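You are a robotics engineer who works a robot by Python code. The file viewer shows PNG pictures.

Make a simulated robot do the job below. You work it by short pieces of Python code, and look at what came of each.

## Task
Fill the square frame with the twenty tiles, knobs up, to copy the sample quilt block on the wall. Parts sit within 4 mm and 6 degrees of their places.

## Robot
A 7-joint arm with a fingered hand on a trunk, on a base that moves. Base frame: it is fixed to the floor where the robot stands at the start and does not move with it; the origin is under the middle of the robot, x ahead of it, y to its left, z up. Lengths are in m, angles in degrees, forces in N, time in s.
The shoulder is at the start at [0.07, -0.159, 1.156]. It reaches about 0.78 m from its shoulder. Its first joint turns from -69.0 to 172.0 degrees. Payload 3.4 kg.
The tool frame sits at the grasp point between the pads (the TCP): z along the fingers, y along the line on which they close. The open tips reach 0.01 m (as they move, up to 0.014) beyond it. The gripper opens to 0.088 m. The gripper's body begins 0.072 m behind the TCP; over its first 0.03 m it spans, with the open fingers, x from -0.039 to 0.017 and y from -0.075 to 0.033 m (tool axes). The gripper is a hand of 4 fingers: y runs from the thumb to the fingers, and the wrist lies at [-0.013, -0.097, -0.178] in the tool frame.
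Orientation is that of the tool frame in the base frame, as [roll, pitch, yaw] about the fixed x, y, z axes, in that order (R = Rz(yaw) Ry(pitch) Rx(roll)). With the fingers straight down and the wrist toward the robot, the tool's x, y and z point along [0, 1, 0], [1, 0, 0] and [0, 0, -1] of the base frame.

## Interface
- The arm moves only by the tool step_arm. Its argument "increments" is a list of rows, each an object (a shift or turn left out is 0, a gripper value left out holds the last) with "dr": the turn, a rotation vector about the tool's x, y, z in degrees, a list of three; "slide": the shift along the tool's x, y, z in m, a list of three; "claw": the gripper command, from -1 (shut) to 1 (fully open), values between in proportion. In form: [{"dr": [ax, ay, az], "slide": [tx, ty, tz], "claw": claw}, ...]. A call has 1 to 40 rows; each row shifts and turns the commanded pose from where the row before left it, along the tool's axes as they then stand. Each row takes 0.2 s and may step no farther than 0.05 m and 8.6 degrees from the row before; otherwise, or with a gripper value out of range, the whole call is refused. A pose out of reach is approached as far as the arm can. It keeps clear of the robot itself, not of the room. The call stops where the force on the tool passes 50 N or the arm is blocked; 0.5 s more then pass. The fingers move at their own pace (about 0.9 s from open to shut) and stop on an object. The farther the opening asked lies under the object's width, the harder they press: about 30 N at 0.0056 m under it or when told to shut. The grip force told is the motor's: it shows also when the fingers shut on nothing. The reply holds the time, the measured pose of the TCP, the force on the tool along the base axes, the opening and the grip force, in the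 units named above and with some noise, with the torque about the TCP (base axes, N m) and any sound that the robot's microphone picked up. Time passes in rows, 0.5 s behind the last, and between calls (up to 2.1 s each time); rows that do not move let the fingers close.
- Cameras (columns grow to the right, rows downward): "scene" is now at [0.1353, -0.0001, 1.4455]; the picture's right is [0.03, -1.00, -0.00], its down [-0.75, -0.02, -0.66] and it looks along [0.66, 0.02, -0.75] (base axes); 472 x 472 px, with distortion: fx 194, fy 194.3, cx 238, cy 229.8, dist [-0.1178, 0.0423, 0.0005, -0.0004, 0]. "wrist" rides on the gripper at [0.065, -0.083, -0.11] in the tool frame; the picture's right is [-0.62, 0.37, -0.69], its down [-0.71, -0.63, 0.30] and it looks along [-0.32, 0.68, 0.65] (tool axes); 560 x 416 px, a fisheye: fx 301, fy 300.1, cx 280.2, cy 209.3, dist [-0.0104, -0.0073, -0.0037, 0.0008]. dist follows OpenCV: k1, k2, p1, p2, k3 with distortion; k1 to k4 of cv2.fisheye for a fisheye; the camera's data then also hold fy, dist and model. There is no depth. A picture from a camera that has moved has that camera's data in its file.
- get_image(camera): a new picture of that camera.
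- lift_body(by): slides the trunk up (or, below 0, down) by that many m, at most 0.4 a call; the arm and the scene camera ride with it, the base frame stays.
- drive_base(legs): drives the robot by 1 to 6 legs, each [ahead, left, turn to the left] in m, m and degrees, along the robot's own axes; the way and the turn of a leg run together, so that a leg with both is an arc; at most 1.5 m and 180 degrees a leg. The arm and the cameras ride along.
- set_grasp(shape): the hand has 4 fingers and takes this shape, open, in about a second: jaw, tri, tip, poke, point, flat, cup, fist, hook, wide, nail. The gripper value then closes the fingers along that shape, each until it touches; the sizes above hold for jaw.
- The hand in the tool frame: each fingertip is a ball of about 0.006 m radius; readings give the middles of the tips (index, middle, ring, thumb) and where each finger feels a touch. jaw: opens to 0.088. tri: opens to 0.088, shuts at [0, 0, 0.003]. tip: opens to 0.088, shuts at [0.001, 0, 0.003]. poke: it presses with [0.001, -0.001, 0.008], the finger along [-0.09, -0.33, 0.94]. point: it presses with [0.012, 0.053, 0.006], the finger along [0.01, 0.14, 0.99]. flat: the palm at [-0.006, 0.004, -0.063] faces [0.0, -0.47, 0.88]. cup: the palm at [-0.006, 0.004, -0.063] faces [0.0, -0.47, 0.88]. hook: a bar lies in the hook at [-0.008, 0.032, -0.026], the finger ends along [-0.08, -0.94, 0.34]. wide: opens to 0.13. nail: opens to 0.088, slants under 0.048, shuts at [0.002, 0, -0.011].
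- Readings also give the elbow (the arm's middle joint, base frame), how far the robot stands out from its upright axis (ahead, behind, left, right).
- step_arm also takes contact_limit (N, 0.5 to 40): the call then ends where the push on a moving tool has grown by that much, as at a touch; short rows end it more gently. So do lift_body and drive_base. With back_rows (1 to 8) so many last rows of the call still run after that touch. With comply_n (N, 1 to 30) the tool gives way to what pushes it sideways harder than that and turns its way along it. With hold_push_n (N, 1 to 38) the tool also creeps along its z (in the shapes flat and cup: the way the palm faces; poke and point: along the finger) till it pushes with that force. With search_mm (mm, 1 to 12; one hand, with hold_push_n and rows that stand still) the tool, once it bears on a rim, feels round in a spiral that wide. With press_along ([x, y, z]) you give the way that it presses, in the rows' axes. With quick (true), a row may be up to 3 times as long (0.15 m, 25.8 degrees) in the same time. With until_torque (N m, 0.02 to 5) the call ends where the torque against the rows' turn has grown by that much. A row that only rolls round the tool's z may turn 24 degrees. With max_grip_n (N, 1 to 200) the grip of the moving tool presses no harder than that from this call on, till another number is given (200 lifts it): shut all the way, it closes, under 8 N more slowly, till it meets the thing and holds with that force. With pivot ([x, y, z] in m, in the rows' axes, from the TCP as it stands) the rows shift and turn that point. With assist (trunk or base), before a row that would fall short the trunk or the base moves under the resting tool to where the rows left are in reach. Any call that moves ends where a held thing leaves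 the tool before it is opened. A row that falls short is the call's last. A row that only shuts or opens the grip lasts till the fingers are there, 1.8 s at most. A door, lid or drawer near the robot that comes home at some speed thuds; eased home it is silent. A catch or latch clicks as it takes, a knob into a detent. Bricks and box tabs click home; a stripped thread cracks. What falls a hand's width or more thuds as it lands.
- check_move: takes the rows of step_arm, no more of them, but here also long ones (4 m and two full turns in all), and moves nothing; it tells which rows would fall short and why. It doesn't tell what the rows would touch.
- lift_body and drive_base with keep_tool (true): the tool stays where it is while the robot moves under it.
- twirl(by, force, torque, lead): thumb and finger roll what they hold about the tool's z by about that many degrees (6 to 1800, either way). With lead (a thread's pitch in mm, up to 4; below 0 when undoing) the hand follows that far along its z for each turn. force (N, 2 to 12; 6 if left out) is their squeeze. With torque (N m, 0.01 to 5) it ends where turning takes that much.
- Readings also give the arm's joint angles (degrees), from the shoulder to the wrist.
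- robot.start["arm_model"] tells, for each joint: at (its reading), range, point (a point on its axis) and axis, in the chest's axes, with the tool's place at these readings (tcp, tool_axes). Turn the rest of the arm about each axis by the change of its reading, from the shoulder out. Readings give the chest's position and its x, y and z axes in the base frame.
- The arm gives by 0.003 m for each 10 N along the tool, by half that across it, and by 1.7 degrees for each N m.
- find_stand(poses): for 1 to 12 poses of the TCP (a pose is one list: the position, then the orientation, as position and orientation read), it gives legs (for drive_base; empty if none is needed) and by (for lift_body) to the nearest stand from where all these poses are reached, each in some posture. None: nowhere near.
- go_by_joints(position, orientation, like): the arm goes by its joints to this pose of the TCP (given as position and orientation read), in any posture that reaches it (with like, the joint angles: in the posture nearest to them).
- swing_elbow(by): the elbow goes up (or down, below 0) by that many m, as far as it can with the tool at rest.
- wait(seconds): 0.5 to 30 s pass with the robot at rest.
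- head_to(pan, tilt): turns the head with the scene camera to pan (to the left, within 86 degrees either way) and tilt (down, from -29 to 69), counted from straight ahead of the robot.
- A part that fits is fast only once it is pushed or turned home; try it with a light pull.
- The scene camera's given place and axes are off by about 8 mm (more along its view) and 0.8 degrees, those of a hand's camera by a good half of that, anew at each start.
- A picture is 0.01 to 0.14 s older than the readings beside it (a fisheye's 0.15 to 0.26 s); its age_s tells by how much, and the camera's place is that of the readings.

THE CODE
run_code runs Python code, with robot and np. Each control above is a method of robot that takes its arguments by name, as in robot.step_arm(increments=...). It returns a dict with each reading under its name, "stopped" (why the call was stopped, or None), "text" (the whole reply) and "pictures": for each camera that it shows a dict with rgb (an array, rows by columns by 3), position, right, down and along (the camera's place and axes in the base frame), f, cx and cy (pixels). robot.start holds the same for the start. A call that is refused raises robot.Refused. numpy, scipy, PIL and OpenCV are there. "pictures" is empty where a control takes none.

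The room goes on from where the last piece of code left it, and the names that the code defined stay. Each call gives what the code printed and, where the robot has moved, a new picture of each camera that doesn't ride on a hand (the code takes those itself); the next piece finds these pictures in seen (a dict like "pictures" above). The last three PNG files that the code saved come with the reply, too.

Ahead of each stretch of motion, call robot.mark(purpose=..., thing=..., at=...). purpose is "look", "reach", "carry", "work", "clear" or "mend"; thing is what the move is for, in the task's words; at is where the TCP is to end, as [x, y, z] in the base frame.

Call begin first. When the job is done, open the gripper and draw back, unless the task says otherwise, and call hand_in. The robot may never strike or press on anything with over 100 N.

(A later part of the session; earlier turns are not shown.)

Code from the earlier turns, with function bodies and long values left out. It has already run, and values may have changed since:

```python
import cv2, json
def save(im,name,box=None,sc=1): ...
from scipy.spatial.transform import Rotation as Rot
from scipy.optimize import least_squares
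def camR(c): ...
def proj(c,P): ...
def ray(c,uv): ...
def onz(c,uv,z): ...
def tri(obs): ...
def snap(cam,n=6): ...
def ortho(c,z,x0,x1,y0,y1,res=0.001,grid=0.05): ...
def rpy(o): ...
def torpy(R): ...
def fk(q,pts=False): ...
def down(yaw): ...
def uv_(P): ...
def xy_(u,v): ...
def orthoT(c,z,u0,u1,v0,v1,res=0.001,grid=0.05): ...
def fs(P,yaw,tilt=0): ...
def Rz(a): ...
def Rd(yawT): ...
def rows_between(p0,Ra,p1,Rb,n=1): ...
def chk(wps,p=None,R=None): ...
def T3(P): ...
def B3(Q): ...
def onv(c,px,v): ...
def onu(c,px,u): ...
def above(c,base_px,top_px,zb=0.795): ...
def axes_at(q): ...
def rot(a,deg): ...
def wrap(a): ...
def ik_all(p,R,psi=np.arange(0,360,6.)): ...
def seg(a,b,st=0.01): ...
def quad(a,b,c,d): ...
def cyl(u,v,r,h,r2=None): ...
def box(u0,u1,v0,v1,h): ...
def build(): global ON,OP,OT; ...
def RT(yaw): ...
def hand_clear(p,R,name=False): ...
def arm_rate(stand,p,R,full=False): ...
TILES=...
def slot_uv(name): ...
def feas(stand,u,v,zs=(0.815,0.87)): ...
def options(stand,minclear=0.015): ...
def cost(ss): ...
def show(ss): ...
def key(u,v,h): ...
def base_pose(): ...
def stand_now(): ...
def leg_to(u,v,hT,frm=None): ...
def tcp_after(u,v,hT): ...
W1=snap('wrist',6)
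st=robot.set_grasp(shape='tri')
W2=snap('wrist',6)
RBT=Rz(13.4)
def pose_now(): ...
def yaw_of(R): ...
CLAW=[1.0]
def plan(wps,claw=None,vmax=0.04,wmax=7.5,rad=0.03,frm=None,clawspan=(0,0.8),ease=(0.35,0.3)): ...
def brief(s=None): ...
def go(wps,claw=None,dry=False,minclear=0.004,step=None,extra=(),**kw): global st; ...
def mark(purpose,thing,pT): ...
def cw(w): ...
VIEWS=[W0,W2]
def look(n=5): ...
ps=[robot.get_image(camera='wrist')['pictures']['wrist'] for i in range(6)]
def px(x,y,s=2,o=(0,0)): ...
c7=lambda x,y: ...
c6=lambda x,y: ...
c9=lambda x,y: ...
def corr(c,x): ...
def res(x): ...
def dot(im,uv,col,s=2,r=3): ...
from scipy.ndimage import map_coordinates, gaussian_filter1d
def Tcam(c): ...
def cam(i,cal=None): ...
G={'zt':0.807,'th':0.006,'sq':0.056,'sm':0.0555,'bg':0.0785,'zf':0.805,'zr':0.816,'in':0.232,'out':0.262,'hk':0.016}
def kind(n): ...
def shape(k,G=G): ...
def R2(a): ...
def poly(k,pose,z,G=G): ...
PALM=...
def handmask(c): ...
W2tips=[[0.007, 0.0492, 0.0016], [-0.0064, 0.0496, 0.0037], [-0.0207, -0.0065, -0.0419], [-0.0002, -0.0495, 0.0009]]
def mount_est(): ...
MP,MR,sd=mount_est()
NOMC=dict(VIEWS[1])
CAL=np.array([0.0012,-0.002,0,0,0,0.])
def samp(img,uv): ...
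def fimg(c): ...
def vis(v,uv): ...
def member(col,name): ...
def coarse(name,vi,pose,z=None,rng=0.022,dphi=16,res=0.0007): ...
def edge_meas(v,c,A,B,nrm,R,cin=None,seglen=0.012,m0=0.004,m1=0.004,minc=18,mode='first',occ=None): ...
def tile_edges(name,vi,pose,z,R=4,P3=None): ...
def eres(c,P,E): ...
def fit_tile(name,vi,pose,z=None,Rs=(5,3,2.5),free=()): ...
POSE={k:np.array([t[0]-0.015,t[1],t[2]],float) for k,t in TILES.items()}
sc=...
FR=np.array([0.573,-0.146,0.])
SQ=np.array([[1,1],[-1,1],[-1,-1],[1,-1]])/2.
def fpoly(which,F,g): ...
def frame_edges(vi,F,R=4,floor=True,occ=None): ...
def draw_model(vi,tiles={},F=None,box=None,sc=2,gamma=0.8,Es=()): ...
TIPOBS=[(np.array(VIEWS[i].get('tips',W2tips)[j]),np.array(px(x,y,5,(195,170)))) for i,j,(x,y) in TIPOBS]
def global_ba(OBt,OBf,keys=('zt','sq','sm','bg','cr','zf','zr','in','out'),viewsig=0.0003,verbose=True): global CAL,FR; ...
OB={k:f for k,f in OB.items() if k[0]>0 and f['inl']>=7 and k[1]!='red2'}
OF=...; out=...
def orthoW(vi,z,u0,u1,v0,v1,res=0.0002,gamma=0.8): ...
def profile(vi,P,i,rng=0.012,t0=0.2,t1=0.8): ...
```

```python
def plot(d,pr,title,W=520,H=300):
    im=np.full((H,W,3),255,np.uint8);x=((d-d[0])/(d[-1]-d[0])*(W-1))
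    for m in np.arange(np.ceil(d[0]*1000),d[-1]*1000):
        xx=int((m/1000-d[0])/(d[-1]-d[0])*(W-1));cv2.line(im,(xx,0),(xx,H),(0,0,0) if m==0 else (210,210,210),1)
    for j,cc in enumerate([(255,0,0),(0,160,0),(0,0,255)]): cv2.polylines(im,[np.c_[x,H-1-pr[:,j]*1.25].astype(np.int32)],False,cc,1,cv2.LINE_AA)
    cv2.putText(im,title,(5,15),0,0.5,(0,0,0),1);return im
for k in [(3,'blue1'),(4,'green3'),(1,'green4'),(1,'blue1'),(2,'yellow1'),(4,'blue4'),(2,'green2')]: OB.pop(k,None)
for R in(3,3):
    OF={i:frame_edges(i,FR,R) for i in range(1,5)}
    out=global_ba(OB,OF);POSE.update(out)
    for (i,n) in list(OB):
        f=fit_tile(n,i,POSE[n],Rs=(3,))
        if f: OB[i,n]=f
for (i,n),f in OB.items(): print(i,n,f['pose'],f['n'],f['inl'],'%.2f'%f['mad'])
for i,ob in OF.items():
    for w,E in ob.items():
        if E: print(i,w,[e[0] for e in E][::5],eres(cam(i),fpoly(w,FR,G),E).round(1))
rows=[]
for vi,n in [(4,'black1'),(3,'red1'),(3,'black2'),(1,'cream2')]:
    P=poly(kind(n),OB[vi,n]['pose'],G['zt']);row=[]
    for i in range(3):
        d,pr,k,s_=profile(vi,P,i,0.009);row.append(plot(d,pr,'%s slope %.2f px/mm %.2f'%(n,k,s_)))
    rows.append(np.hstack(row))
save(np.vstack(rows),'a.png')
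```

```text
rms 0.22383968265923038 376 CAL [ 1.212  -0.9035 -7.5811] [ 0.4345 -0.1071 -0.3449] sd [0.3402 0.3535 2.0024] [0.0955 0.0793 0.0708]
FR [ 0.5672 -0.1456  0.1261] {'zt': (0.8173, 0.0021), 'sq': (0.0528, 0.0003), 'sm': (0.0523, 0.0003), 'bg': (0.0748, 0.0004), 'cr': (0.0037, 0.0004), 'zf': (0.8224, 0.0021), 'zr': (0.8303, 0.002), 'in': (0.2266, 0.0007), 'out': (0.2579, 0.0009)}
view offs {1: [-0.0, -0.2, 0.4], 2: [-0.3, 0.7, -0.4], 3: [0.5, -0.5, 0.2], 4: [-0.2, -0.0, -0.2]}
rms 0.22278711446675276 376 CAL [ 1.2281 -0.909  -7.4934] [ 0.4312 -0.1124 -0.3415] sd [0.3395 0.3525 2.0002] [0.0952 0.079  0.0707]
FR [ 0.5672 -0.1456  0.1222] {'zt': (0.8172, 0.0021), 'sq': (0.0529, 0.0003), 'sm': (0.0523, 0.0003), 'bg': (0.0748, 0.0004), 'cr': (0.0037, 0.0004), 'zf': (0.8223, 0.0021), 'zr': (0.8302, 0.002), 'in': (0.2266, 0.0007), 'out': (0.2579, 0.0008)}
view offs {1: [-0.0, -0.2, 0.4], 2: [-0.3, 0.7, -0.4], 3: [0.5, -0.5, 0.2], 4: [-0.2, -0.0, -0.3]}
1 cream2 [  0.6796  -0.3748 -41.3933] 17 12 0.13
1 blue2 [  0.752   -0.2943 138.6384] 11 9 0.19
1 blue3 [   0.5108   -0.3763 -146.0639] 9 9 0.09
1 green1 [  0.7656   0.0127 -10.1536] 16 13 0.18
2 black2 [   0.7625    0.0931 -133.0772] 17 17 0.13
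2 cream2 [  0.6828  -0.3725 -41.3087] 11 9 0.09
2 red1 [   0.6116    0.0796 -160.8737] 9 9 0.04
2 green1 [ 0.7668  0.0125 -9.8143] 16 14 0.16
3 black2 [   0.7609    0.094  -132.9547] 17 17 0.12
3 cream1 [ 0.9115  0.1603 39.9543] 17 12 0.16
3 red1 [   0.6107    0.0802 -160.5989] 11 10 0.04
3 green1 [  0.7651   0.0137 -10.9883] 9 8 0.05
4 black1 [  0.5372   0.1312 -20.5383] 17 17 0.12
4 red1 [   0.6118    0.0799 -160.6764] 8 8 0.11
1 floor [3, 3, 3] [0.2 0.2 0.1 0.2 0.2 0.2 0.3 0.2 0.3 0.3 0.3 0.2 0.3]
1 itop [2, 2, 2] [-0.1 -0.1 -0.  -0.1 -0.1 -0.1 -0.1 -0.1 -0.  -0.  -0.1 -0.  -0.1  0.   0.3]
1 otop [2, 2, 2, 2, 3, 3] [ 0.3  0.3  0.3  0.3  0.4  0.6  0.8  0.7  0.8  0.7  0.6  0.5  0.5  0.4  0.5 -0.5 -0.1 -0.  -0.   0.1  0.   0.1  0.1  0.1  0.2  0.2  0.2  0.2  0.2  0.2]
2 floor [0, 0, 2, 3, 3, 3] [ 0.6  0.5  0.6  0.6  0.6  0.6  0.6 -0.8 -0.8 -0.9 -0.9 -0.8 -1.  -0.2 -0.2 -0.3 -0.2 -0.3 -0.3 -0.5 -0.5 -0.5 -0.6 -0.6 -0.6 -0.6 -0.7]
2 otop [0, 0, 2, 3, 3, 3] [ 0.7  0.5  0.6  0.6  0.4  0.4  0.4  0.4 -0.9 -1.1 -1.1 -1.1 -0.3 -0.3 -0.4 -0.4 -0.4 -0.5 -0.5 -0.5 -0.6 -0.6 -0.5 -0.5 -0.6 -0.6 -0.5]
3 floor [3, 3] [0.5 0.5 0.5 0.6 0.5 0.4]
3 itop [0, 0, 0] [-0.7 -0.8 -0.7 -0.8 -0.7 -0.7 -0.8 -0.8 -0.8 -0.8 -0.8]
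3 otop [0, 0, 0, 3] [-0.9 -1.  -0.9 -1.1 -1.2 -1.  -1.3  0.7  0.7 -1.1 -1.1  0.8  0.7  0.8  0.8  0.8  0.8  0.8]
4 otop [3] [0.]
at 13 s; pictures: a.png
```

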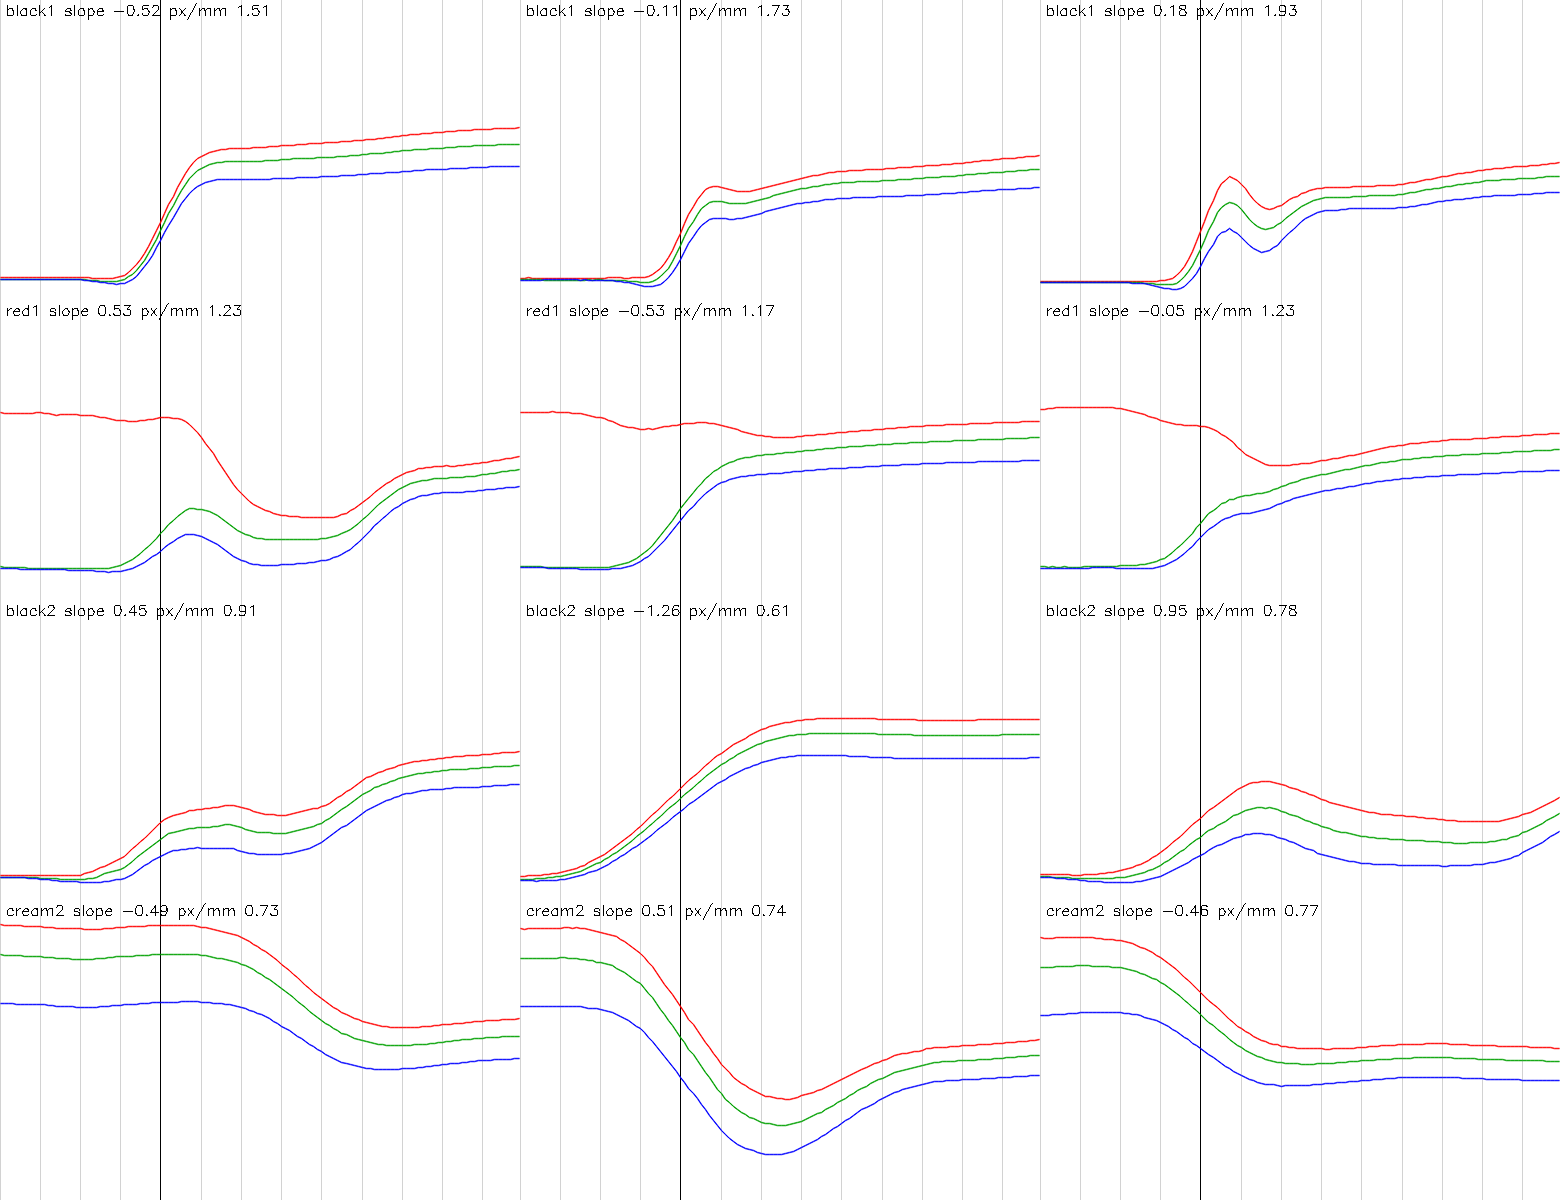

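```python
def shift(a,b,box=(20,20,200,330)):
    f=lambda x:cv2.cvtColor(x[box[1]:box[3],box[0]:box[2]].astype(np.float32),cv2.COLOR_RGB2GRAY)
    w=np.eye(2,3,dtype=np.float32);cv2.findTransformECC(f(a),f(b),w,cv2.MOTION_TRANSLATION,(3,60,1e-6),None,3);return w[:,2]
m3=np.mean([q['rgb'] for q in ps],0)
print(VIEWS[3]['position'],ps[0]['position'],VIEWS[3]['along'],ps[0]['along'],shift(VIEWS[3]['rgb'],m3))
n4=snap('wrist',6)
print(VIEWS[4]['position'],n4['position'],VIEWS[4]['along'],n4['along'],shift(VIEWS[4]['rgb'],n4['rgb']))
print(W1['position'],W2['position'],W1['along'],W2['along'],shift(W1['rgb'],W2['rgb']))
g=robot.get_image(camera='wrist');print(g['text'],g['taken'])
for vs in(0.001,0.003):
    out=global_ba(OB,OF,viewsig=vs)
```

```text
[0.5475 0.102  1.0091] [0.5475 0.102  1.0091] [ 0.7086  0.2571 -0.6571] [ 0.7086  0.2571 -0.6571] [ 0.0016 -0.001 ]
[0.4853 0.1797 0.9632] [0.4853 0.1797 0.9632] [ 0.6116  0.4478 -0.6522] [ 0.6116  0.4478 -0.6522] [-0.0022 -0.0028]
[ 0.59   -0.1306  1.1324] [ 0.59   -0.1306  1.1324] [ 0.7402 -0.156  -0.654 ] [ 0.7402 -0.1561 -0.654 ] [-0.0165 -0.0364]
taken 
rms 0.2085979910821192 376 CAL [ 0.9156 -1.0368 -3.5972] [ 0.3204 -0.0027 -0.3566] sd [0.3726 0.4726 2.2624] [0.1393 0.0995 0.1215]
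FR [ 0.5702 -0.1462  0.0562] {'zt': (0.8131, 0.0024), 'sq': (0.0531, 0.0003), 'sm': (0.0526, 0.0003), 'bg': (0.0751, 0.0005), 'cr': (0.0041, 0.0004), 'zf': (0.8184, 0.0024), 'zr': (0.8264, 0.0024), 'in': (0.2277, 0.0011), 'out': (0.2592, 0.0012)}
view offs {1: [-0.3, 0.3, 1.6], 2: [-0.3, 1.1, -0.4], 3: [0.6, -0.8, -0.2], 4: [-0.0, -0.7, -1.0]}
rms 0.2027311278373009 376 CAL [ 0.5732 -1.2634 -0.3075] [ 0.1874  0.1212 -0.2976] sd [0.4442 0.7516 2.3958] [0.2333 0.135  0.2182]
FR [ 0.5726 -0.1464 -0.0935] {'zt': (0.8104, 0.0032), 'sq': (0.0532, 0.0005), 'sm': (0.0527, 0.0005), 'bg': (0.0751, 0.0008), 'cr': (0.0045, 0.0004), 'zf': (0.8157, 0.0031), 'zr': (0.8237, 0.0031), 'in': (0.2284, 0.0022), 'out': (0.2599, 0.0025)}
view offs {1: [-1.0, 1.0, 2.6], 2: [-0.5, 1.4, -0.1], 3: [0.8, -1.0, -0.3], 4: [0.7, -1.5, -1.4]}
at 13 s; pictures: none, as the robot has not moved
```

```python
VOFF={}
def cam(i,cal=None,off=None):
    c=VIEWS[i] if isinstance(i,(int,np.integer)) else i
    if '_T' not in c: c['_T']=Tcam({k:v for k,v in c.items() if k not in('rgb','mask','f32')})
    d=corr(c['_T'],CAL if cal is None else cal)
    if off is None and isinstance(i,(int,np.integer)): off=VOFF.get(i)
    if off is not None:   # shift and turn (table axes) about the camera's place
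        R=Rot.from_rotvec(off[3:]).as_matrix()@camR(d);d['position']=d['position']+off[:3];d['right'],d['down'],d['along']=R.T
    return d
from scipy.sparse import lil_matrix
G['dth']=0.0075
def global_ba(OBt,OBf,keys=('zt','sq','sm','bg','cr','zf','zr','in','out'),vsig=(0.0007,0.12),verbose=True,extra=None):
    global CAL,FR
    tn=sorted({k[1] for k in OBt});vs=sorted({k[0] for k in OBt}|set(OBf))
    P0={n:np.median([f['pose'] for k,f in OBt.items() if k[1]==n],0) for n in tn};nk=len(keys)
    x0=np.r_[CAL,FR,[G[k] for k in keys],np.concatenate([P0[n] for n in tn]),np.concatenate([VOFF.get(i,np.zeros(6)) for i in vs])];o1=9+nk;o2=o1+3*len(tn)
    sg=np.tile([vsig[0]]*3+[np.radians(vsig[1])]*3,len(vs));blocks=[]
    def f(x):
        g=dict(G);g.update(zip(keys,x[9:o1]));cs={};r=[];first=not blocks
        for j,i in enumerate(vs): cs[i]=cam(i,x[:6],x[o2+6*j:o2+6*j+6])
        for (i,n),ob in OBt.items():
            g2=g
            if n.startswith('cream'): g2=dict(g);g2['bg']=g['bg']+g['cr']
            j=tn.index(n);z=g['zf']+g['dth'] if '@' in n else g['zt'];r.append(eres(cs[i],poly(kind(n),x[o1+3*j:o1+3*j+3],z,g2),ob['E']))
            if first: blocks.append((len(r[-1]),vs.index(i),j))
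        for i,ob in OBf.items():
            for w,E in ob.items():
                if E:
                    r.append(eres(cs[i],fpoly(w,x[6:9],g),E))
                    if first: blocks.append((len(r[-1]),vs.index(i),None))
        r=np.concatenate(r);r=np.sign(r)*0.4*np.sqrt(np.log1p((r/0.4)**2))
        nc=corr(NOMC,x[:6]);t=np.concatenate([proj(nc,t)-p for t,p in TIPOBS])*0.3
        ex=[] if extra is None else extra(x[:6],g)
        return np.r_[r,x[o2:]/sg*0.4,t,np.r_[x[:3]/0.004,x[3:6]/0.008,(x[9:o1]-x0[9:o1])/0.01]*0.4,ex]
    r0=f(x0);Sp=np.zeros((len(r0),len(x0)),bool);a=0
    for n,iv,it in blocks:
        Sp[a:a+n,:o1]=1;Sp[a:a+n,o2+6*iv:o2+6*iv+6]=1
        if it is not None: Sp[a:a+n,o1+3*it:o1+3*it+3]=1
        a+=n
    nr=a;Sp[np.arange(a,a+len(sg)),np.arange(o2,len(x0))]=1;Sp[a+len(sg):,:o1]=1
    xs=np.r_[[.001]*6,.001,.001,.5,[.001]*nk,[.001,.001,1]*len(tn),[.001]*(6*len(vs))]
    groups=[[j] for j in range(o1)]+[list(range(o1+k,o2,3)) for k in range(3)]+[list(range(o2+k,len(x0),6)) for k in range(6)]
    def jac(x):
        r=f(x);J=np.zeros((len(r),len(x)))
        for gq in groups:
            d=np.zeros(len(x));d[gq]=xs[gq]*1e-3;df=f(x+d)-r;J[:,gq]=df[:,None]/d[gq]*Sp[:,gq]
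        return J
    s=least_squares(f,x0,jac,x_scale=xs,max_nfev=25);x=s.x
    sd=np.sqrt(np.diag(np.linalg.pinv((s.jac*xs).T@(s.jac*xs))))*xs*0.4
    CAL=x[:6].copy();FR=x[6:9].copy();G.update(zip(keys,map(float,x[9:o1])));out={n:x[o1+3*j:o1+3*j+3] for j,n in enumerate(tn)}
    for j,i in enumerate(vs): VOFF[i]=x[o2+6*j:o2+6*j+6].copy()
    if verbose:
        print('rms',np.sqrt(np.mean(s.fun[:nr]**2)),nr,'CAL',CAL[:3]*1000,np.degrees(CAL[3:]),'sd',sd[:3]*1000,np.degrees(sd[3:6]));print('FR',FR,{k:(round(G[k],4),round(float(sd[9+j]),4)) for j,k in enumerate(keys)})
        if verbose>1:
            for i in vs: print('  view',i,(VOFF[i][:3]*1000).round(1),np.degrees(VOFF[i][3:]).round(2))
    return out
def gfor(n):
    g=dict(G)
    if n.startswith('cream'): g['bg']=G['bg']+G['cr']
    return g
def fit_tile(name,vi,pose,z=None,Rs=(5,3,2.5),free=()):
    z=G['zt'] if z is None else z;pose=np.array(pose,float);c=cam(vi);k=kind(name);g=gfor(name);s0=g[k]
    for R in Rs:
        E=tile_edges(name,vi,pose,z,R,poly(k,pose,z,g))
        if len(E)<5 or len({e[0] for e in E})<2: return None
        def f(x):
            if 's' in free: g[k]=x[3]
            return np.r_[eres(c,poly(k,x[:3],z,g),E),(x[:2]-pose[:2])*10,(x[3:]-s0)*50]
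        s=least_squares(f,np.r_[pose,[g[k]] if 's' in free else []],loss='cauchy',f_scale=0.4,x_scale=[.001,.001,1]+[.001]*len(free));pose=s.x[:3];f(s.x)
    r=s.fun[:len(E)]
    return {'pose':pose,'E':E,'mad':np.median(np.abs(r)),'n':len(E),'inl':int((np.abs(r)<0.7).sum()),'sides':len({e[0] for e,q in zip(E,r) if abs(q)<0.7}),'size':g[k]}
for it in range(2):
    out=global_ba(OB,OF,verbose=2);POSE.update(out)
    OF={i:frame_edges(i,FR,3) for i in range(1,5)}
    for (i,n) in list(OB):
        f=fit_tile(n,i,POSE[n],Rs=(3,))
        if f: OB[i,n]=f
for (i,n),f in OB.items(): print(i,n,f['pose'],f['n'],f['inl'],'%.2f'%f['mad'])
for i,ob in OF.items():
    for w,E in ob.items():
        if E: print(i,w,[e[0] for e in E][::5],eres(cam(i),fpoly(w,FR,G),E).round(1))
```

```text
rms 0.18994828486848547 333 CAL [ 1.2218 -1.0363 -1.7207] [ 0.2871 -0.0936 -0.2239] sd [0.5144 0.5596 2.3625] [0.166  0.1441 0.1319]
FR [ 0.5716 -0.1459 -0.0764] {'zt': (0.8117, 0.0025), 'sq': (0.0533, 0.0004), 'sm': (0.0527, 0.0004), 'bg': (0.0754, 0.0006), 'cr': (0.0036, 0.0005), 'zf': (0.8167, 0.0025), 'zr': (0.8246, 0.0024), 'in': (0.2282, 0.001), 'out': (0.2598, 0.0012)}
  view 1 [-0.1 -0.   0.7] [ 0.09 -0.01 -0.04]
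  view 2 [-0.1  0.6 -0.4] [0.06 0.01 0.1 ]
  view 3 [ 0.3 -0.3  0.2] [-0.06 -0.07 -0.06]
  view 4 [-0.1 -0.2 -0.5] [-0.08 -0.01  0.01]
rms 0.1886372116853579 345 CAL [ 1.1561 -0.9804 -1.7957] [ 0.3067 -0.0719 -0.2307] sd [0.5041 0.5558 2.3594] [0.1647 0.14   0.1315]
FR [ 0.5716 -0.146  -0.0573] {'zt': (0.8118, 0.0025), 'sq': (0.0534, 0.0004), 'sm': (0.0527, 0.0004), 'bg': (0.0754, 0.0005), 'cr': (0.0037, 0.0005), 'zf': (0.8168, 0.0025), 'zr': (0.8249, 0.0024), 'in': (0.2282, 0.001), 'out': (0.2596, 0.0012)}
  view 1 [-0.2 -0.   0.7] [ 0.1  -0.02 -0.04]
  view 2 [-0.1  0.6 -0.4] [0.07 0.   0.11]
  view 3 [ 0.3 -0.3  0.3] [-0.08 -0.07 -0.06]
  view 4 [-0.  -0.2 -0.5] [-0.09 -0.01  0.01]
1 cream2 [  0.686   -0.3759 -41.5464] 20 20 0.05
1 blue2 [  0.7571  -0.2965 138.36  ] 11 9 0.17
1 blue3 [   0.5139   -0.378  -146.2638] 9 9 0.06
1 green1 [  0.7724   0.013  -10.327 ] 16 13 0.15
2 black2 [   0.768     0.0944 -133.2397] 18 18 0.11
2 cream2 [  0.6859  -0.3759 -41.4783] 13 13 0.06
2 red1 [   0.6162    0.0811 -160.9175] 10 10 0.04
2 green1 [  0.7722   0.0132 -10.2347] 16 13 0.09
3 black2 [   0.7681    0.0943 -132.9853] 18 18 0.09
3 cream1 [ 0.9225  0.1595 39.903 ] 20 19 0.06
3 red1 [   0.6164    0.081  -160.773 ] 11 11 0.07
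3 green1 [  0.7722   0.0133 -11.366 ] 9 7 0.07
4 black1 [  0.5415   0.1328 -20.6993] 18 18 0.07
4 red1 [   0.6164    0.081  -160.7403] 8 8 0.10
1 floor [3, 3, 3] [0.1 0.1 0.1 0.1 0.  0.1 0.1 0.1 0.1 0.1 0.1 0.  0.1]
1 itop [2, 2, 2] [-0.2 -0.1 -0.1 -0.2 -0.2 -0.2 -0.2 -0.2 -0.2 -0.2 -0.2 -0.2 -0.2 -0.2  0.1]
1 otop [2, 2, 2, 2, 3, 3] [ 0.1  0.1  0.1  0.1  0.2  0.4  0.5  0.4  0.6  0.4  0.4  0.3  0.2  0.1  0.2 -0.8 -0.1 -0.  -0.1 -0.  -0.1 -0.  -0.  -0.   0.  -0.1 -0.  -0.  -0.   0. ]
2 floor [0, 0, 2, 3, 3, 3] [ 0.1 -0.   0.1  0.   0.   0.   0.   0.1  0.1  0.   0.   0.1 -0.1  0.1  0.1 -0.   0.1 -0.   0.  -0.   0.  -0.1 -0.1 -0.  -0.1 -0.1 -0.1]
2 otop [0, 0, 2, 3, 3, 3] [ 0.1 -0.1 -0.   0.  -0.1 -0.1 -0.1 -0.  -0.  -0.2 -0.1 -0.2  0.1  0.   0.1 -0.1  0.  -0.1 -0.  -0.1 -0.1 -0.  -0.1 -0.  -0.1 -0.1  0. ]
3 floor [3, 3] [-0.1 -0.  -0.2 -0.1 -0.2 -0.2]
3 itop [0, 0, 0] [ 0.1 -0.   0.1  0.1  0.1  0.2  0.1  0.1  0.1  0.1  0.1]
3 otop [0, 0, 0, 3] [-0.1 -0.4 -0.4 -0.5 -0.5 -0.4  1.3  1.4  1.3 -0.5 -0.4  0.1  0.1  0.2  0.1  0.2  0.2  0.2]
4 otop [3] [0.3]
at 13 s; pictures: none, as the robot has not moved
```

```python
K,e=tri([(cam(3),c9(415,482)),(cam(4),px(175,522,5,(195,170)))]);print(K,e,K[2]-G['zt'],POSE['red1'])
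K2,e=tri([(cam(3),px(30,240,3)),(cam(4),px(667,570,7,(20,90)))]);print(K2,e,K2[2]-G['zt'],OB[4,'black1']['pose'])
print('dia',np.linalg.norm(onz(cam(4),px(600,570,7,(20,90)),K2[2])-onz(cam(4),px(735,570,7,(20,90)),K2[2])),np.linalg.norm(onz(cam(3),c9(353,482),K[2])-onz(cam(3),c9(478,482),K[2])))
def tool_of(i):
    """tool pose (table frame) implied by view i's corrected camera"""
    c=cam(i);nc=corr(NOMC,CAL);R=camR(c)@camR(nc).T;return c['position']-R@nc['position'],R
p,R=tool_of(4);print(p,yaw_of(R),R[:,2],pose_now()[0])
def circ(c,r,z): a=np.linspace(0,2*np.pi,17)[:-1];return np.c_[c[0]+r*np.cos(a),c[1]+r*np.sin(a),np.full(16,z)]
b=OB[4,'black1']['pose'];r1=POSE['red1']
save(draw_model(4,{'a':circ(b,0.005,G['zt']),'b':circ(b,0.005,G['zt']+0.014),'c':circ(r1,0.005,G['zt']),'d':circ(r1,0.005,G['zt']+0.014)},None,(60,140,280,330),6,0.5),'a.png')
```

```text
[0.6141 0.0809 0.8241] [np.float64(0.00028459295243925975), np.float64(0.0002845929524393549)] 0.012249545189335409 [   0.6164    0.081  -160.813 ]
[0.5455 0.1313 0.8255] [np.float64(0.00015404387750312667), np.float64(0.00015404387750298233)] 0.013732656815569344 [  0.5415   0.1328 -20.6993]
dia 0.010741695310310849 0.010743022545174669
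[0.6171 0.0808 0.8523] 48.350499227720526 [ 0.004 -0.003 -1.   ] [0.6173 0.0821 0.8519]
at 13 s; pictures: a.png
```

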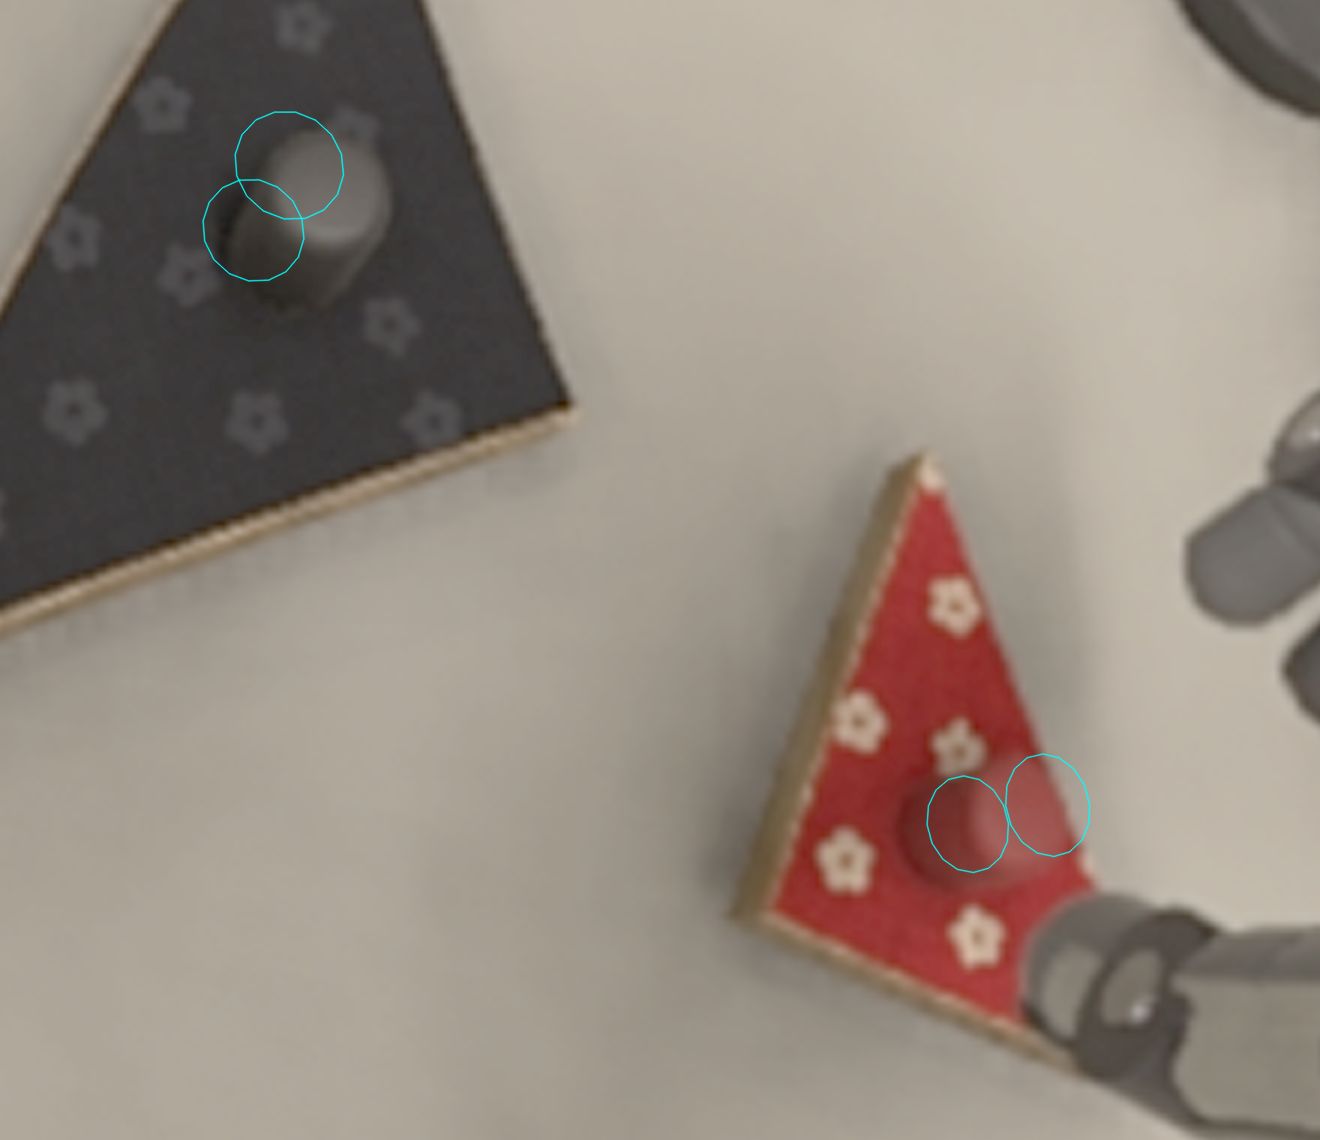

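```python
KOFF={'sq':0.,'sm':0.00315,'bg':0.00445}
def knob(n,pose): return pose[:2]+KOFF[kind(n)]*R2(pose[2])[:,0]
_raw_pose=pose_now
LASTV=[4]
def fused(c):
    """tool pose (table frame) from reading and camera data of view c"""
    R1=camR(c)@MR.T;p1=c['position']-R1@MP;R2_=rpy(c['tcp'][1]);p2=np.array(c['tcp'][0])
    R=Rot.from_matrix(np.array([R1,R2_])).mean().as_matrix();return RBT.T@(p1+p2)/2,RBT.T@R
def pose_now():
    i=len(VIEWS)-1
    if VIEWS[i].get('t')==st['t']:
        return tool_of(i) if i in VOFF else fused(VIEWS[i])
    return _raw_pose()
KT=np.array([-0.0005,0.0013,0])
def grasp_pose(n,yaw,h=0.0125):
    R=RT(yaw);k=knob(n,POSE[n]);return np.r_[k,G['zt']+h]-R@KT,R
p,R=grasp_pose('red1',48);print(p)
mark('reach','red tile',p)
go([(p,R)],claw=cw(0.026),vmax=0.02,step={'contact_limit':4})
a=look()
st=robot.step_arm(increments=[{'claw':-1}],max_grip_n=10);CLAW[0]=-1;brief();print(st['text'])
b=look()
save(np.hstack([a['rgb'][170:380,170:340],b['rgb'][170:380,170:340]]),'a.png',None,5)
```

```text
[0.6122 0.0793 0.8243]
t 14.5 p [0.6128 0.0779 0.825 ] yaw 47.90 z [ 0.001  0.001 -1.   ] F [0.0, 0.8, -0.1] w 0.0262 g 0.1 q [125.8, -10.0, -2.5, 133.0, -42.6, 47.9, 1.0]  
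    {"joints allow a turn about the tool's z of": [40.0, -90.0]}
t 15.9 p [0.6138 0.0779 0.8255] yaw 47.90 z [ 0.001  0.001 -1.   ] F [-0.6, 0.3, 0.0] w 0.0034 g 9.4 q [125.9, -9.9, -2.5, 133.0, -42.7, 47.7, 1.1]  
    {'mean force': [-0.28, 0.19, 0.18], 'touch': [[0.003, 0.0019, 0.0035], [-0.0058, 0.0052, 0.0023], None, [-0.0011, -0.0057, 0.0019]], "joints allow a turn about the tool's z of": [40.0, -90.0]}
t: 15.9
position: [0.579, 0.218, 0.8255]
orientation: [179.9, 0.0, 151.3]
force: [-0.6, 0.3, 0.0]
mean force: [-0.28, 0.19, 0.18]
moment: [-0.01, 0.01, -0.01]
width: 0.0034
gripper_force: 9.4
shape: tri
fingertips: [[0.0071, 0.0036, 0.003], [-0.0069, 0.0077, 0.0025], [-0.0213, -0.0058, -0.0487], [-0.0006, -0.009, 0.0024]]
touch: [[0.003, 0.0019, 0.0035], [-0.0058, 0.0052, 0.0023], -, [-0.0011, -0.0057, 0.0019]]
joint angles: [125.9, -9.9, -2.5, 133.0, -42.7, 47.7, 1.1]
elbow: [0.5337, 0.1689, 1.2942]
joints allow a turn about the tool's z of: [40.0, -90.0]
trunk travel left (down, up): [-0.778, 0.062]
robot x, y, heading: [0.2091, 0.2066, 13.5]
stands out: [0.409, 0.252, 0.263, 0.257]
chest position: [0.2103, 0.2049, 1.1558]
chest axes: [[0.9731, 0.2304, -0.0005], [-0.2304, 0.9731, 0.0007], [0.0007, -0.0006, 1.0]]
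head pan, tilt: [-15.1, 51.9]
at 16 s; pictures: scene, a.png
```

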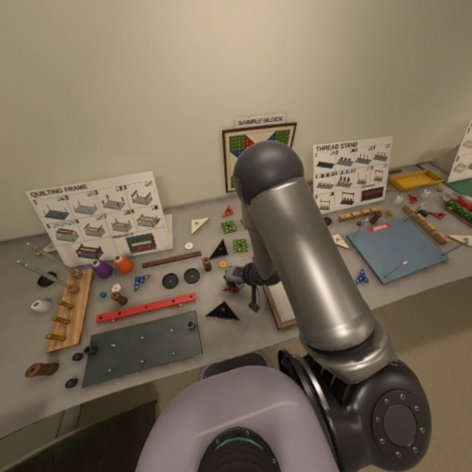

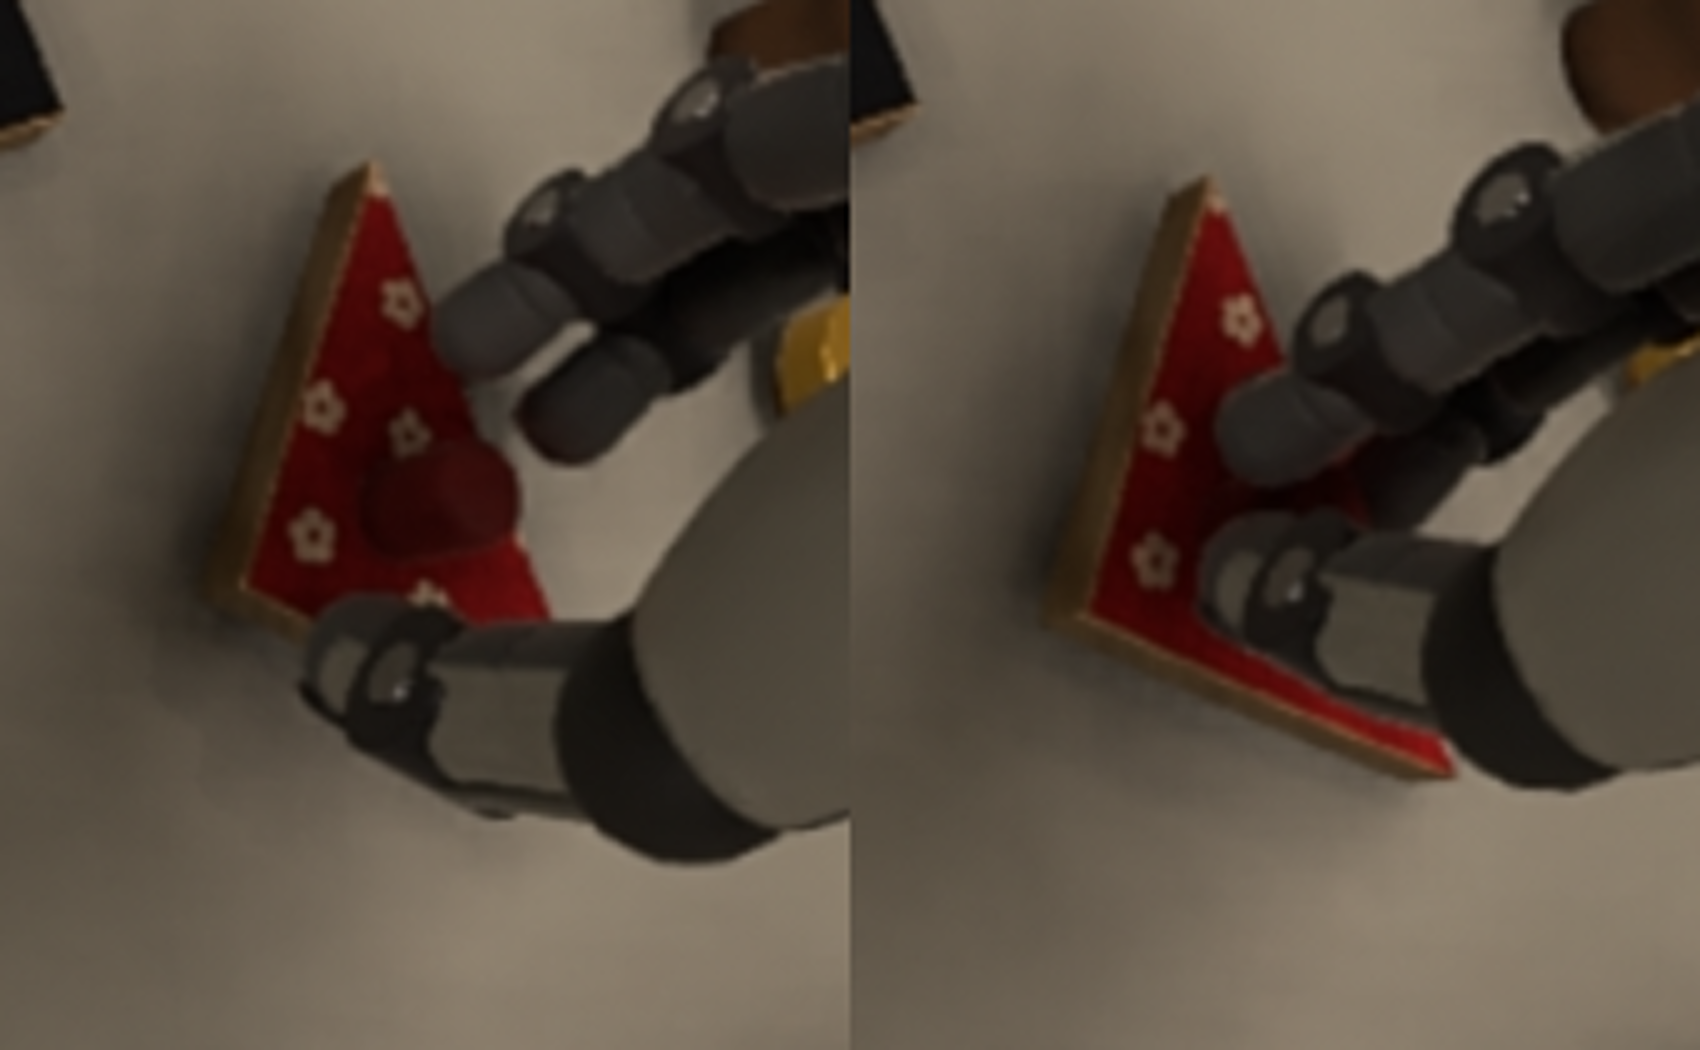

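```python
GRIP=np.array([(243,254),(247,246),(257,241),(258,232),(265,224),(276,221),(288,212),(291,203),(300,198),(312,198),(322,194),(345,182),(365,168),(380,162),(400,300),(325,322),(309,330),(296,325),(286,316),(268,313),(252,304),(242,297),(238,288),(241,277),(249,271),(246,265)],np.int32)
_hm=handmask
def handmask(c):
    if 'mask' in c: return c['mask']
    tips=c.get('tips',W2tips)
    if tips[0][1]-tips[3][1]<0.022:
        m=np.zeros((416,560),np.uint8);cv2.fillPoly(m,[GRIP],1);cv2.fillPoly(m,[np.vstack([PALM[:7],[(340,250),(330,320)],PALM[18:]])],1)
        m=cv2.dilate(m,np.ones((3,3),np.uint8));yy,xx=np.mgrid[:416,:560];m[np.hypot(xx-280,yy-209)>322]=1;m[:2]=1;m[-2:]=1;m[:,:2]=1;m[:,-2:]=1
        c['mask']=m;return m
    return _hm(c)
for n in('red1','black1'):
    f=fit_tile(n,5,OB[4,n]['pose'],Rs=(6,3,2.5));print(n,f['pose'],f['n'],f['inl'],f['sides'],f['mad']);OB[5,n]=f
f=fit_tile('black1',6,OB[4,'black1']['pose'],Rs=(6,3,2.5));OB[6,'black1']=f;print(f['pose'])
out=global_ba(OB,OF,verbose=2);POSE.update(out)
p,sc=coarse('red1',6,POSE['red1'],rng=0.006);f=fit_tile('red1',6,p,Rs=(4,3,2));print(p,sc,f['pose'],f['n'],f['inl'],f['sides'],f['mad'],POSE['red1'])
print(eres(cam(6),poly('sm',f['pose'],G['zt']),f['E']).round(2),[e[0] for e in f['E']])
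pt,Rt=tool_of(6);print('knob in tool',Rt.T@(np.r_[knob('red1',f['pose']),G['zt']]-pt))
def kn(n,pose,z): k=knob(n,pose);return {'k1':circ(k,0.006,z),'k2':circ(k,0.006,z+0.014)}
def withmask(vi,im,box,sc):
    m=cv2.resize(handmask(VIEWS[vi])[box[1]:box[3],box[0]:box[2]],None,fx=sc,fy=sc,interpolation=0);im=im.copy()
    cs,_=cv2.findContours(m,cv2.RETR_LIST,cv2.CHAIN_APPROX_NONE);cv2.drawContours(im,cs,-1,(0,255,0),1);return im
BX=(170,170,340,380)
save(np.hstack([withmask(5,draw_model(5,{'a':poly('sm',POSE['red1'],G['zt']),**kn('red1',POSE['red1'],G['zt'])},None,BX,5,0.6),BX,5),withmask(6,draw_model(6,{'a':poly('sm',f['pose'],G['zt']),**kn('red1',f['pose'],G['zt'])},None,BX,5,0.6,f['E']),BX,5)]),'a.png')
```

```text
Traceback (most recent call last):
  File "code31", line 13, in <module>
    f=fit_tile(n,5,OB[4,n]['pose'],Rs=(6,3,2.5));print(n,f['pose'],f['n'],f['inl'],f['sides'],f['mad']);OB[5,n]=f
                                                         ~^^^^^^^^
TypeError: 'NoneType' object is not subscriptable
at 16 s; pictures: none, as the robot has not moved
```

```python
def tile_edges(name,vi,pose,z,R=4,P3=None,occ=None):
    v=VIEWS[vi];c=cam(vi);P=poly(kind(name),pose,z) if P3 is None else P3;ctr=P.mean(0);n=len(P);out=[]
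    I=np.array([ctr+(P[i]+t*(P[(i+1)%n]-P[i])-ctr)*f for i in range(n) for t in np.linspace(0,1,20) for f in(0.65,0.75,0.85)]);uv=proj(c,I);ok=vis(v,uv)
    if ok.sum()<20: return []
    cin=np.median(samp(fimg(v),uv[ok]),0);d=np.linalg.norm(ctr-c['position']);sl=np.clip(d*0.03,0.005,0.012)
    for i in range(n):
        A,B=P[i],P[(i+1)%n];e=(B-A)/np.linalg.norm(B-A);nr=np.array([e[1],-e[0],0])
        mm=[(0.003 if n==4 or j==0 else 0.005)*max(1,d/0.22) for j in(i,(i+1)%n)]
        out+=[(i,)+o for o in edge_meas(v,c,A,B,nr,R,cin,seglen=sl,m0=mm[0],m1=mm[1],minc=12,occ=occ)]
    return out
for n in('red1','black1'):
    f=fit_tile(n,5,OB[4,n]['pose'],Rs=(5,3,2.5));print(n,f['pose'],f['n'],f['inl'],f['sides'],f['mad']);OB[5,n]=f
f=fit_tile('black1',6,OB[4,'black1']['pose'],Rs=(5,3,2.5));OB[6,'black1']=f;print(f['pose'])
for (i,n) in list(OB):
    f=fit_tile(n,i,OB[i,n]['pose'],Rs=(3,))
    if f: OB[i,n]=f
out=global_ba(OB,OF,verbose=2);POSE.update(out)
p,sc=coarse('red1',6,POSE['red1'],rng=0.006);f=fit_tile('red1',6,p,Rs=(4,3,2));print(p,sc,f['pose'],f['n'],f['inl'],f['sides'],f['mad'],POSE['red1'])
print(eres(cam(6),poly('sm',f['pose'],G['zt']),f['E']).round(2),[e[0] for e in f['E']])
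pt,Rt=tool_of(6);print('knob in tool',Rt.T@(np.r_[knob('red1',f['pose']),G['zt']]-pt))
def kn(n,pose,z): k=knob(n,pose);return {'k1':circ(k,0.006,z),'k2':circ(k,0.006,z+0.014)}
def withmask(vi,im,box,sc):
    m=cv2.resize(handmask(VIEWS[vi])[box[1]:box[3],box[0]:box[2]],None,fx=sc,fy=sc,interpolation=0);im=im.copy()
    cs,_=cv2.findContours(m,cv2.RETR_LIST,cv2.CHAIN_APPROX_NONE);cv2.drawContours(im,cs,-1,(0,255,0),1);return im
BX=(170,170,340,380)
save(np.hstack([withmask(5,draw_model(5,{'a':poly('sm',POSE['red1'],G['zt']),**kn('red1',POSE['red1'],G['zt'])},None,BX,5,0.6),BX,5),withmask(6,draw_model(6,{'a':poly('sm',f['pose'],G['zt']),**kn('red1',f['pose'],G['zt'])},None,BX,5,0.6,f['E']),BX,5)]),'a.png')
```

```text
red1 [   0.6154    0.0785 -161.3945] 16 15 3 0.1215689995847677
black1 [  0.5415   0.1313 -21.3871] 45 45 3 0.07532712413277173
[  0.5418   0.1323 -20.9159]
rms 0.18860443710559946 505 CAL [ 1.2597 -0.9152 -0.9157] [ 0.3116 -0.1009 -0.2621] sd [0.477  0.5033 2.1931] [0.1484 0.1307 0.1174]
FR [ 0.5721 -0.1463 -0.0369] {'zt': (0.8116, 0.0022), 'sq': (0.0534, 0.0004), 'sm': (0.0526, 0.0003), 'bg': (0.0755, 0.0005), 'cr': (0.0035, 0.0005), 'zf': (0.8166, 0.0022), 'zr': (0.8247, 0.0022), 'in': (0.2279, 0.0009), 'out': (0.2592, 0.001)}
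  view 1 [-0.   0.1  0.6] [ 0.1  -0.02 -0.04]
  view 2 [-0.1  0.6 -0.4] [0.06 0.01 0.08]
  view 3 [ 0.1 -0.7  0.4] [-0.08 -0.09 -0.08]
  view 4 [ 0.  -0.7 -0.3] [-0.05  0.04 -0.2 ]
  view 5 [0.3 0.7 0.5] [-0.02 -0.08  0.31]
  view 6 [-0.1  0.2 -0.7] [-0.01  0.05 -0.05]
[   0.6141    0.077  -160.9094] 0.43831688 [   0.6141    0.0772 -160.2732] 17 16 3 0.1452576265070498 [   0.6167    0.0803 -160.9094]
[ 0.15 -0.09  0.07 -0.15  0.16 -0.14  0.2   0.27  0.07  0.05  0.16  0.05  0.18 -0.91 -0.15  0.05 -0.09] [0, 0, 0, 0, 0, 1, 1, 1, 2, 2, 2, 2, 2, 2, 2, 2, 2]
knob in tool [-0.0005 -0.0037  0.0126]
at 16 s; pictures: a.png
```

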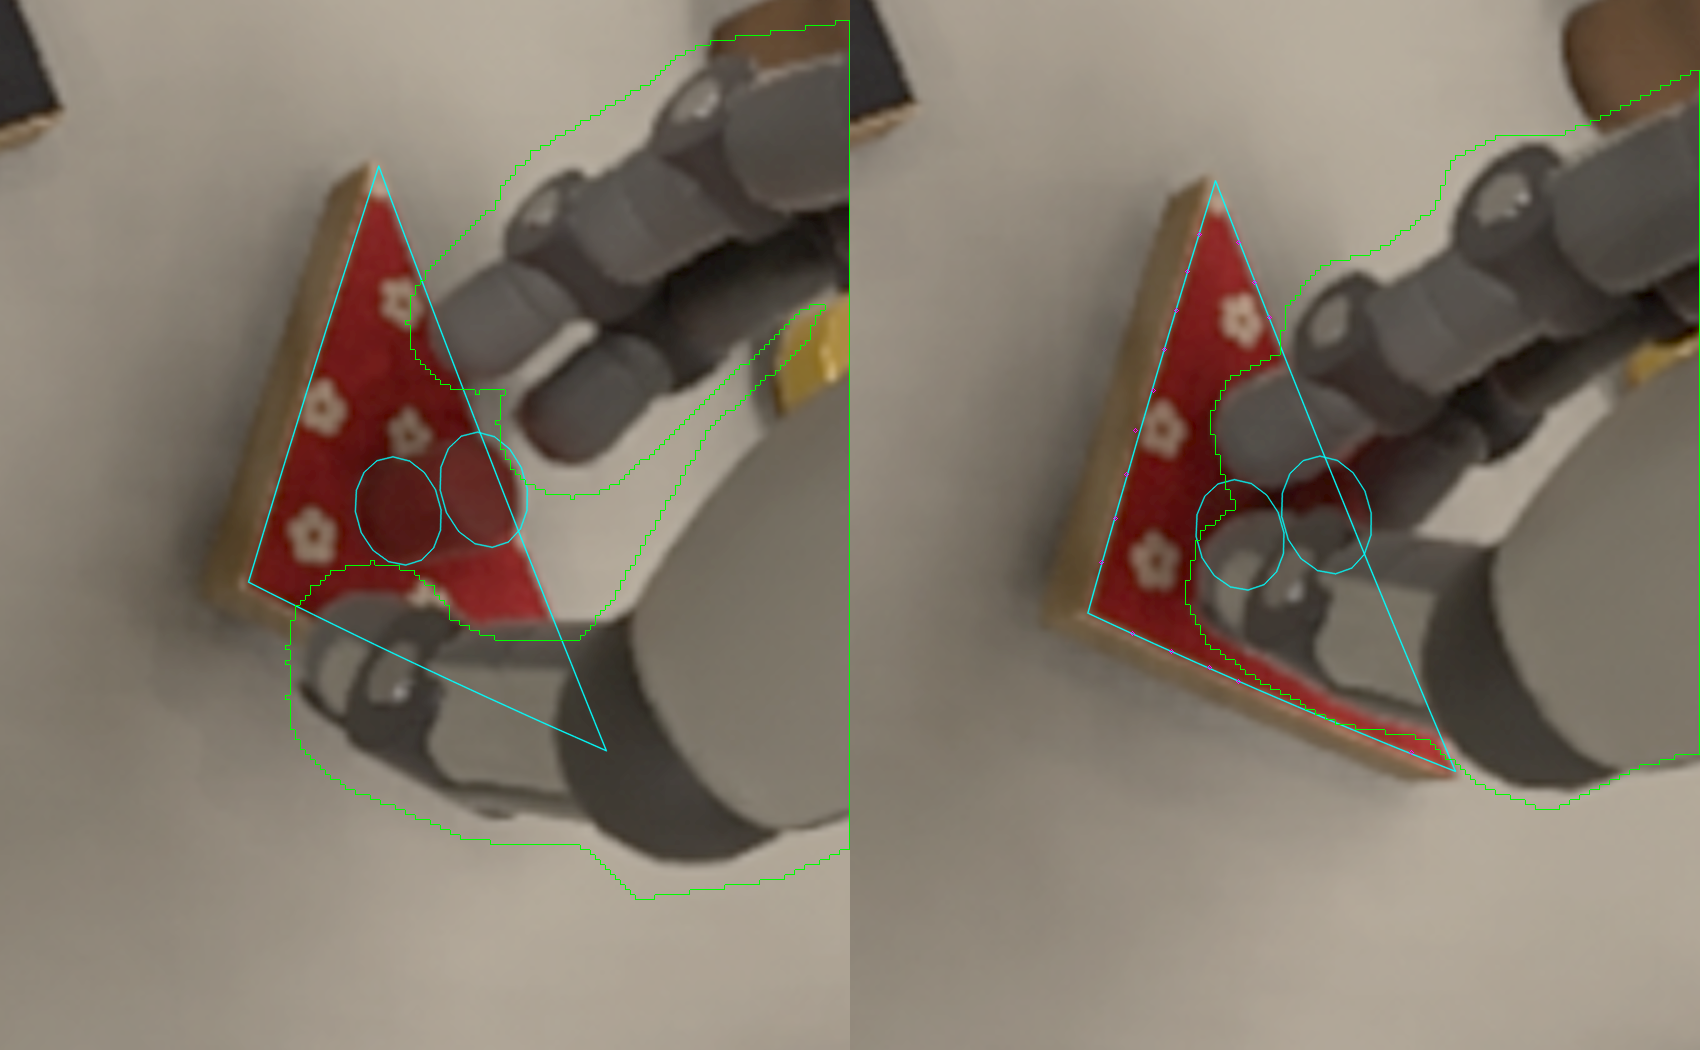

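```python
nc=corr(NOMC,CAL);ims=[]
for vi in(5,6):
    bx=(225,205,305,310);sc=11
    im=cv2.resize(VIEWS[vi]['rgb'],None,fx=sc,fy=sc,interpolation=cv2.INTER_CUBIC);im=np.clip(255*(im/170.)**0.6,0,255).astype(np.uint8)
    for t in VIEWS[vi]['tips']: dot(im,proj(nc,np.array(t)),(255,255,0),s=sc,r=int(sc*301*0.006/np.linalg.norm(t-nc['position'])))
    if vi==6:
        for t in st['touch']:
            if t: dot(im,proj(nc,np.array(t)),(0,255,0),s=sc,r=5)
        for z in(0,0.003,0.015):
            X=circ((-0.0027,0.0001),0.006,z);cv2.polylines(im,[np.round((proj(nc,X)+.5)*sc).astype(np.int32)],True,(0,255,255),1)
    ims.append(im[bx[1]*sc:bx[3]*sc,bx[0]*sc:bx[2]*sc])
save(np.hstack(ims),'a.png');print(VIEWS[5]['tips'])
```

```text
[[0.0076, 0.019, 0.004], [-0.0084, 0.0183, 0.003], [-0.0215, -0.0062, -0.0455], [0.0003, -0.0199, 0.0034]]
at 16 s; pictures: a.png
```

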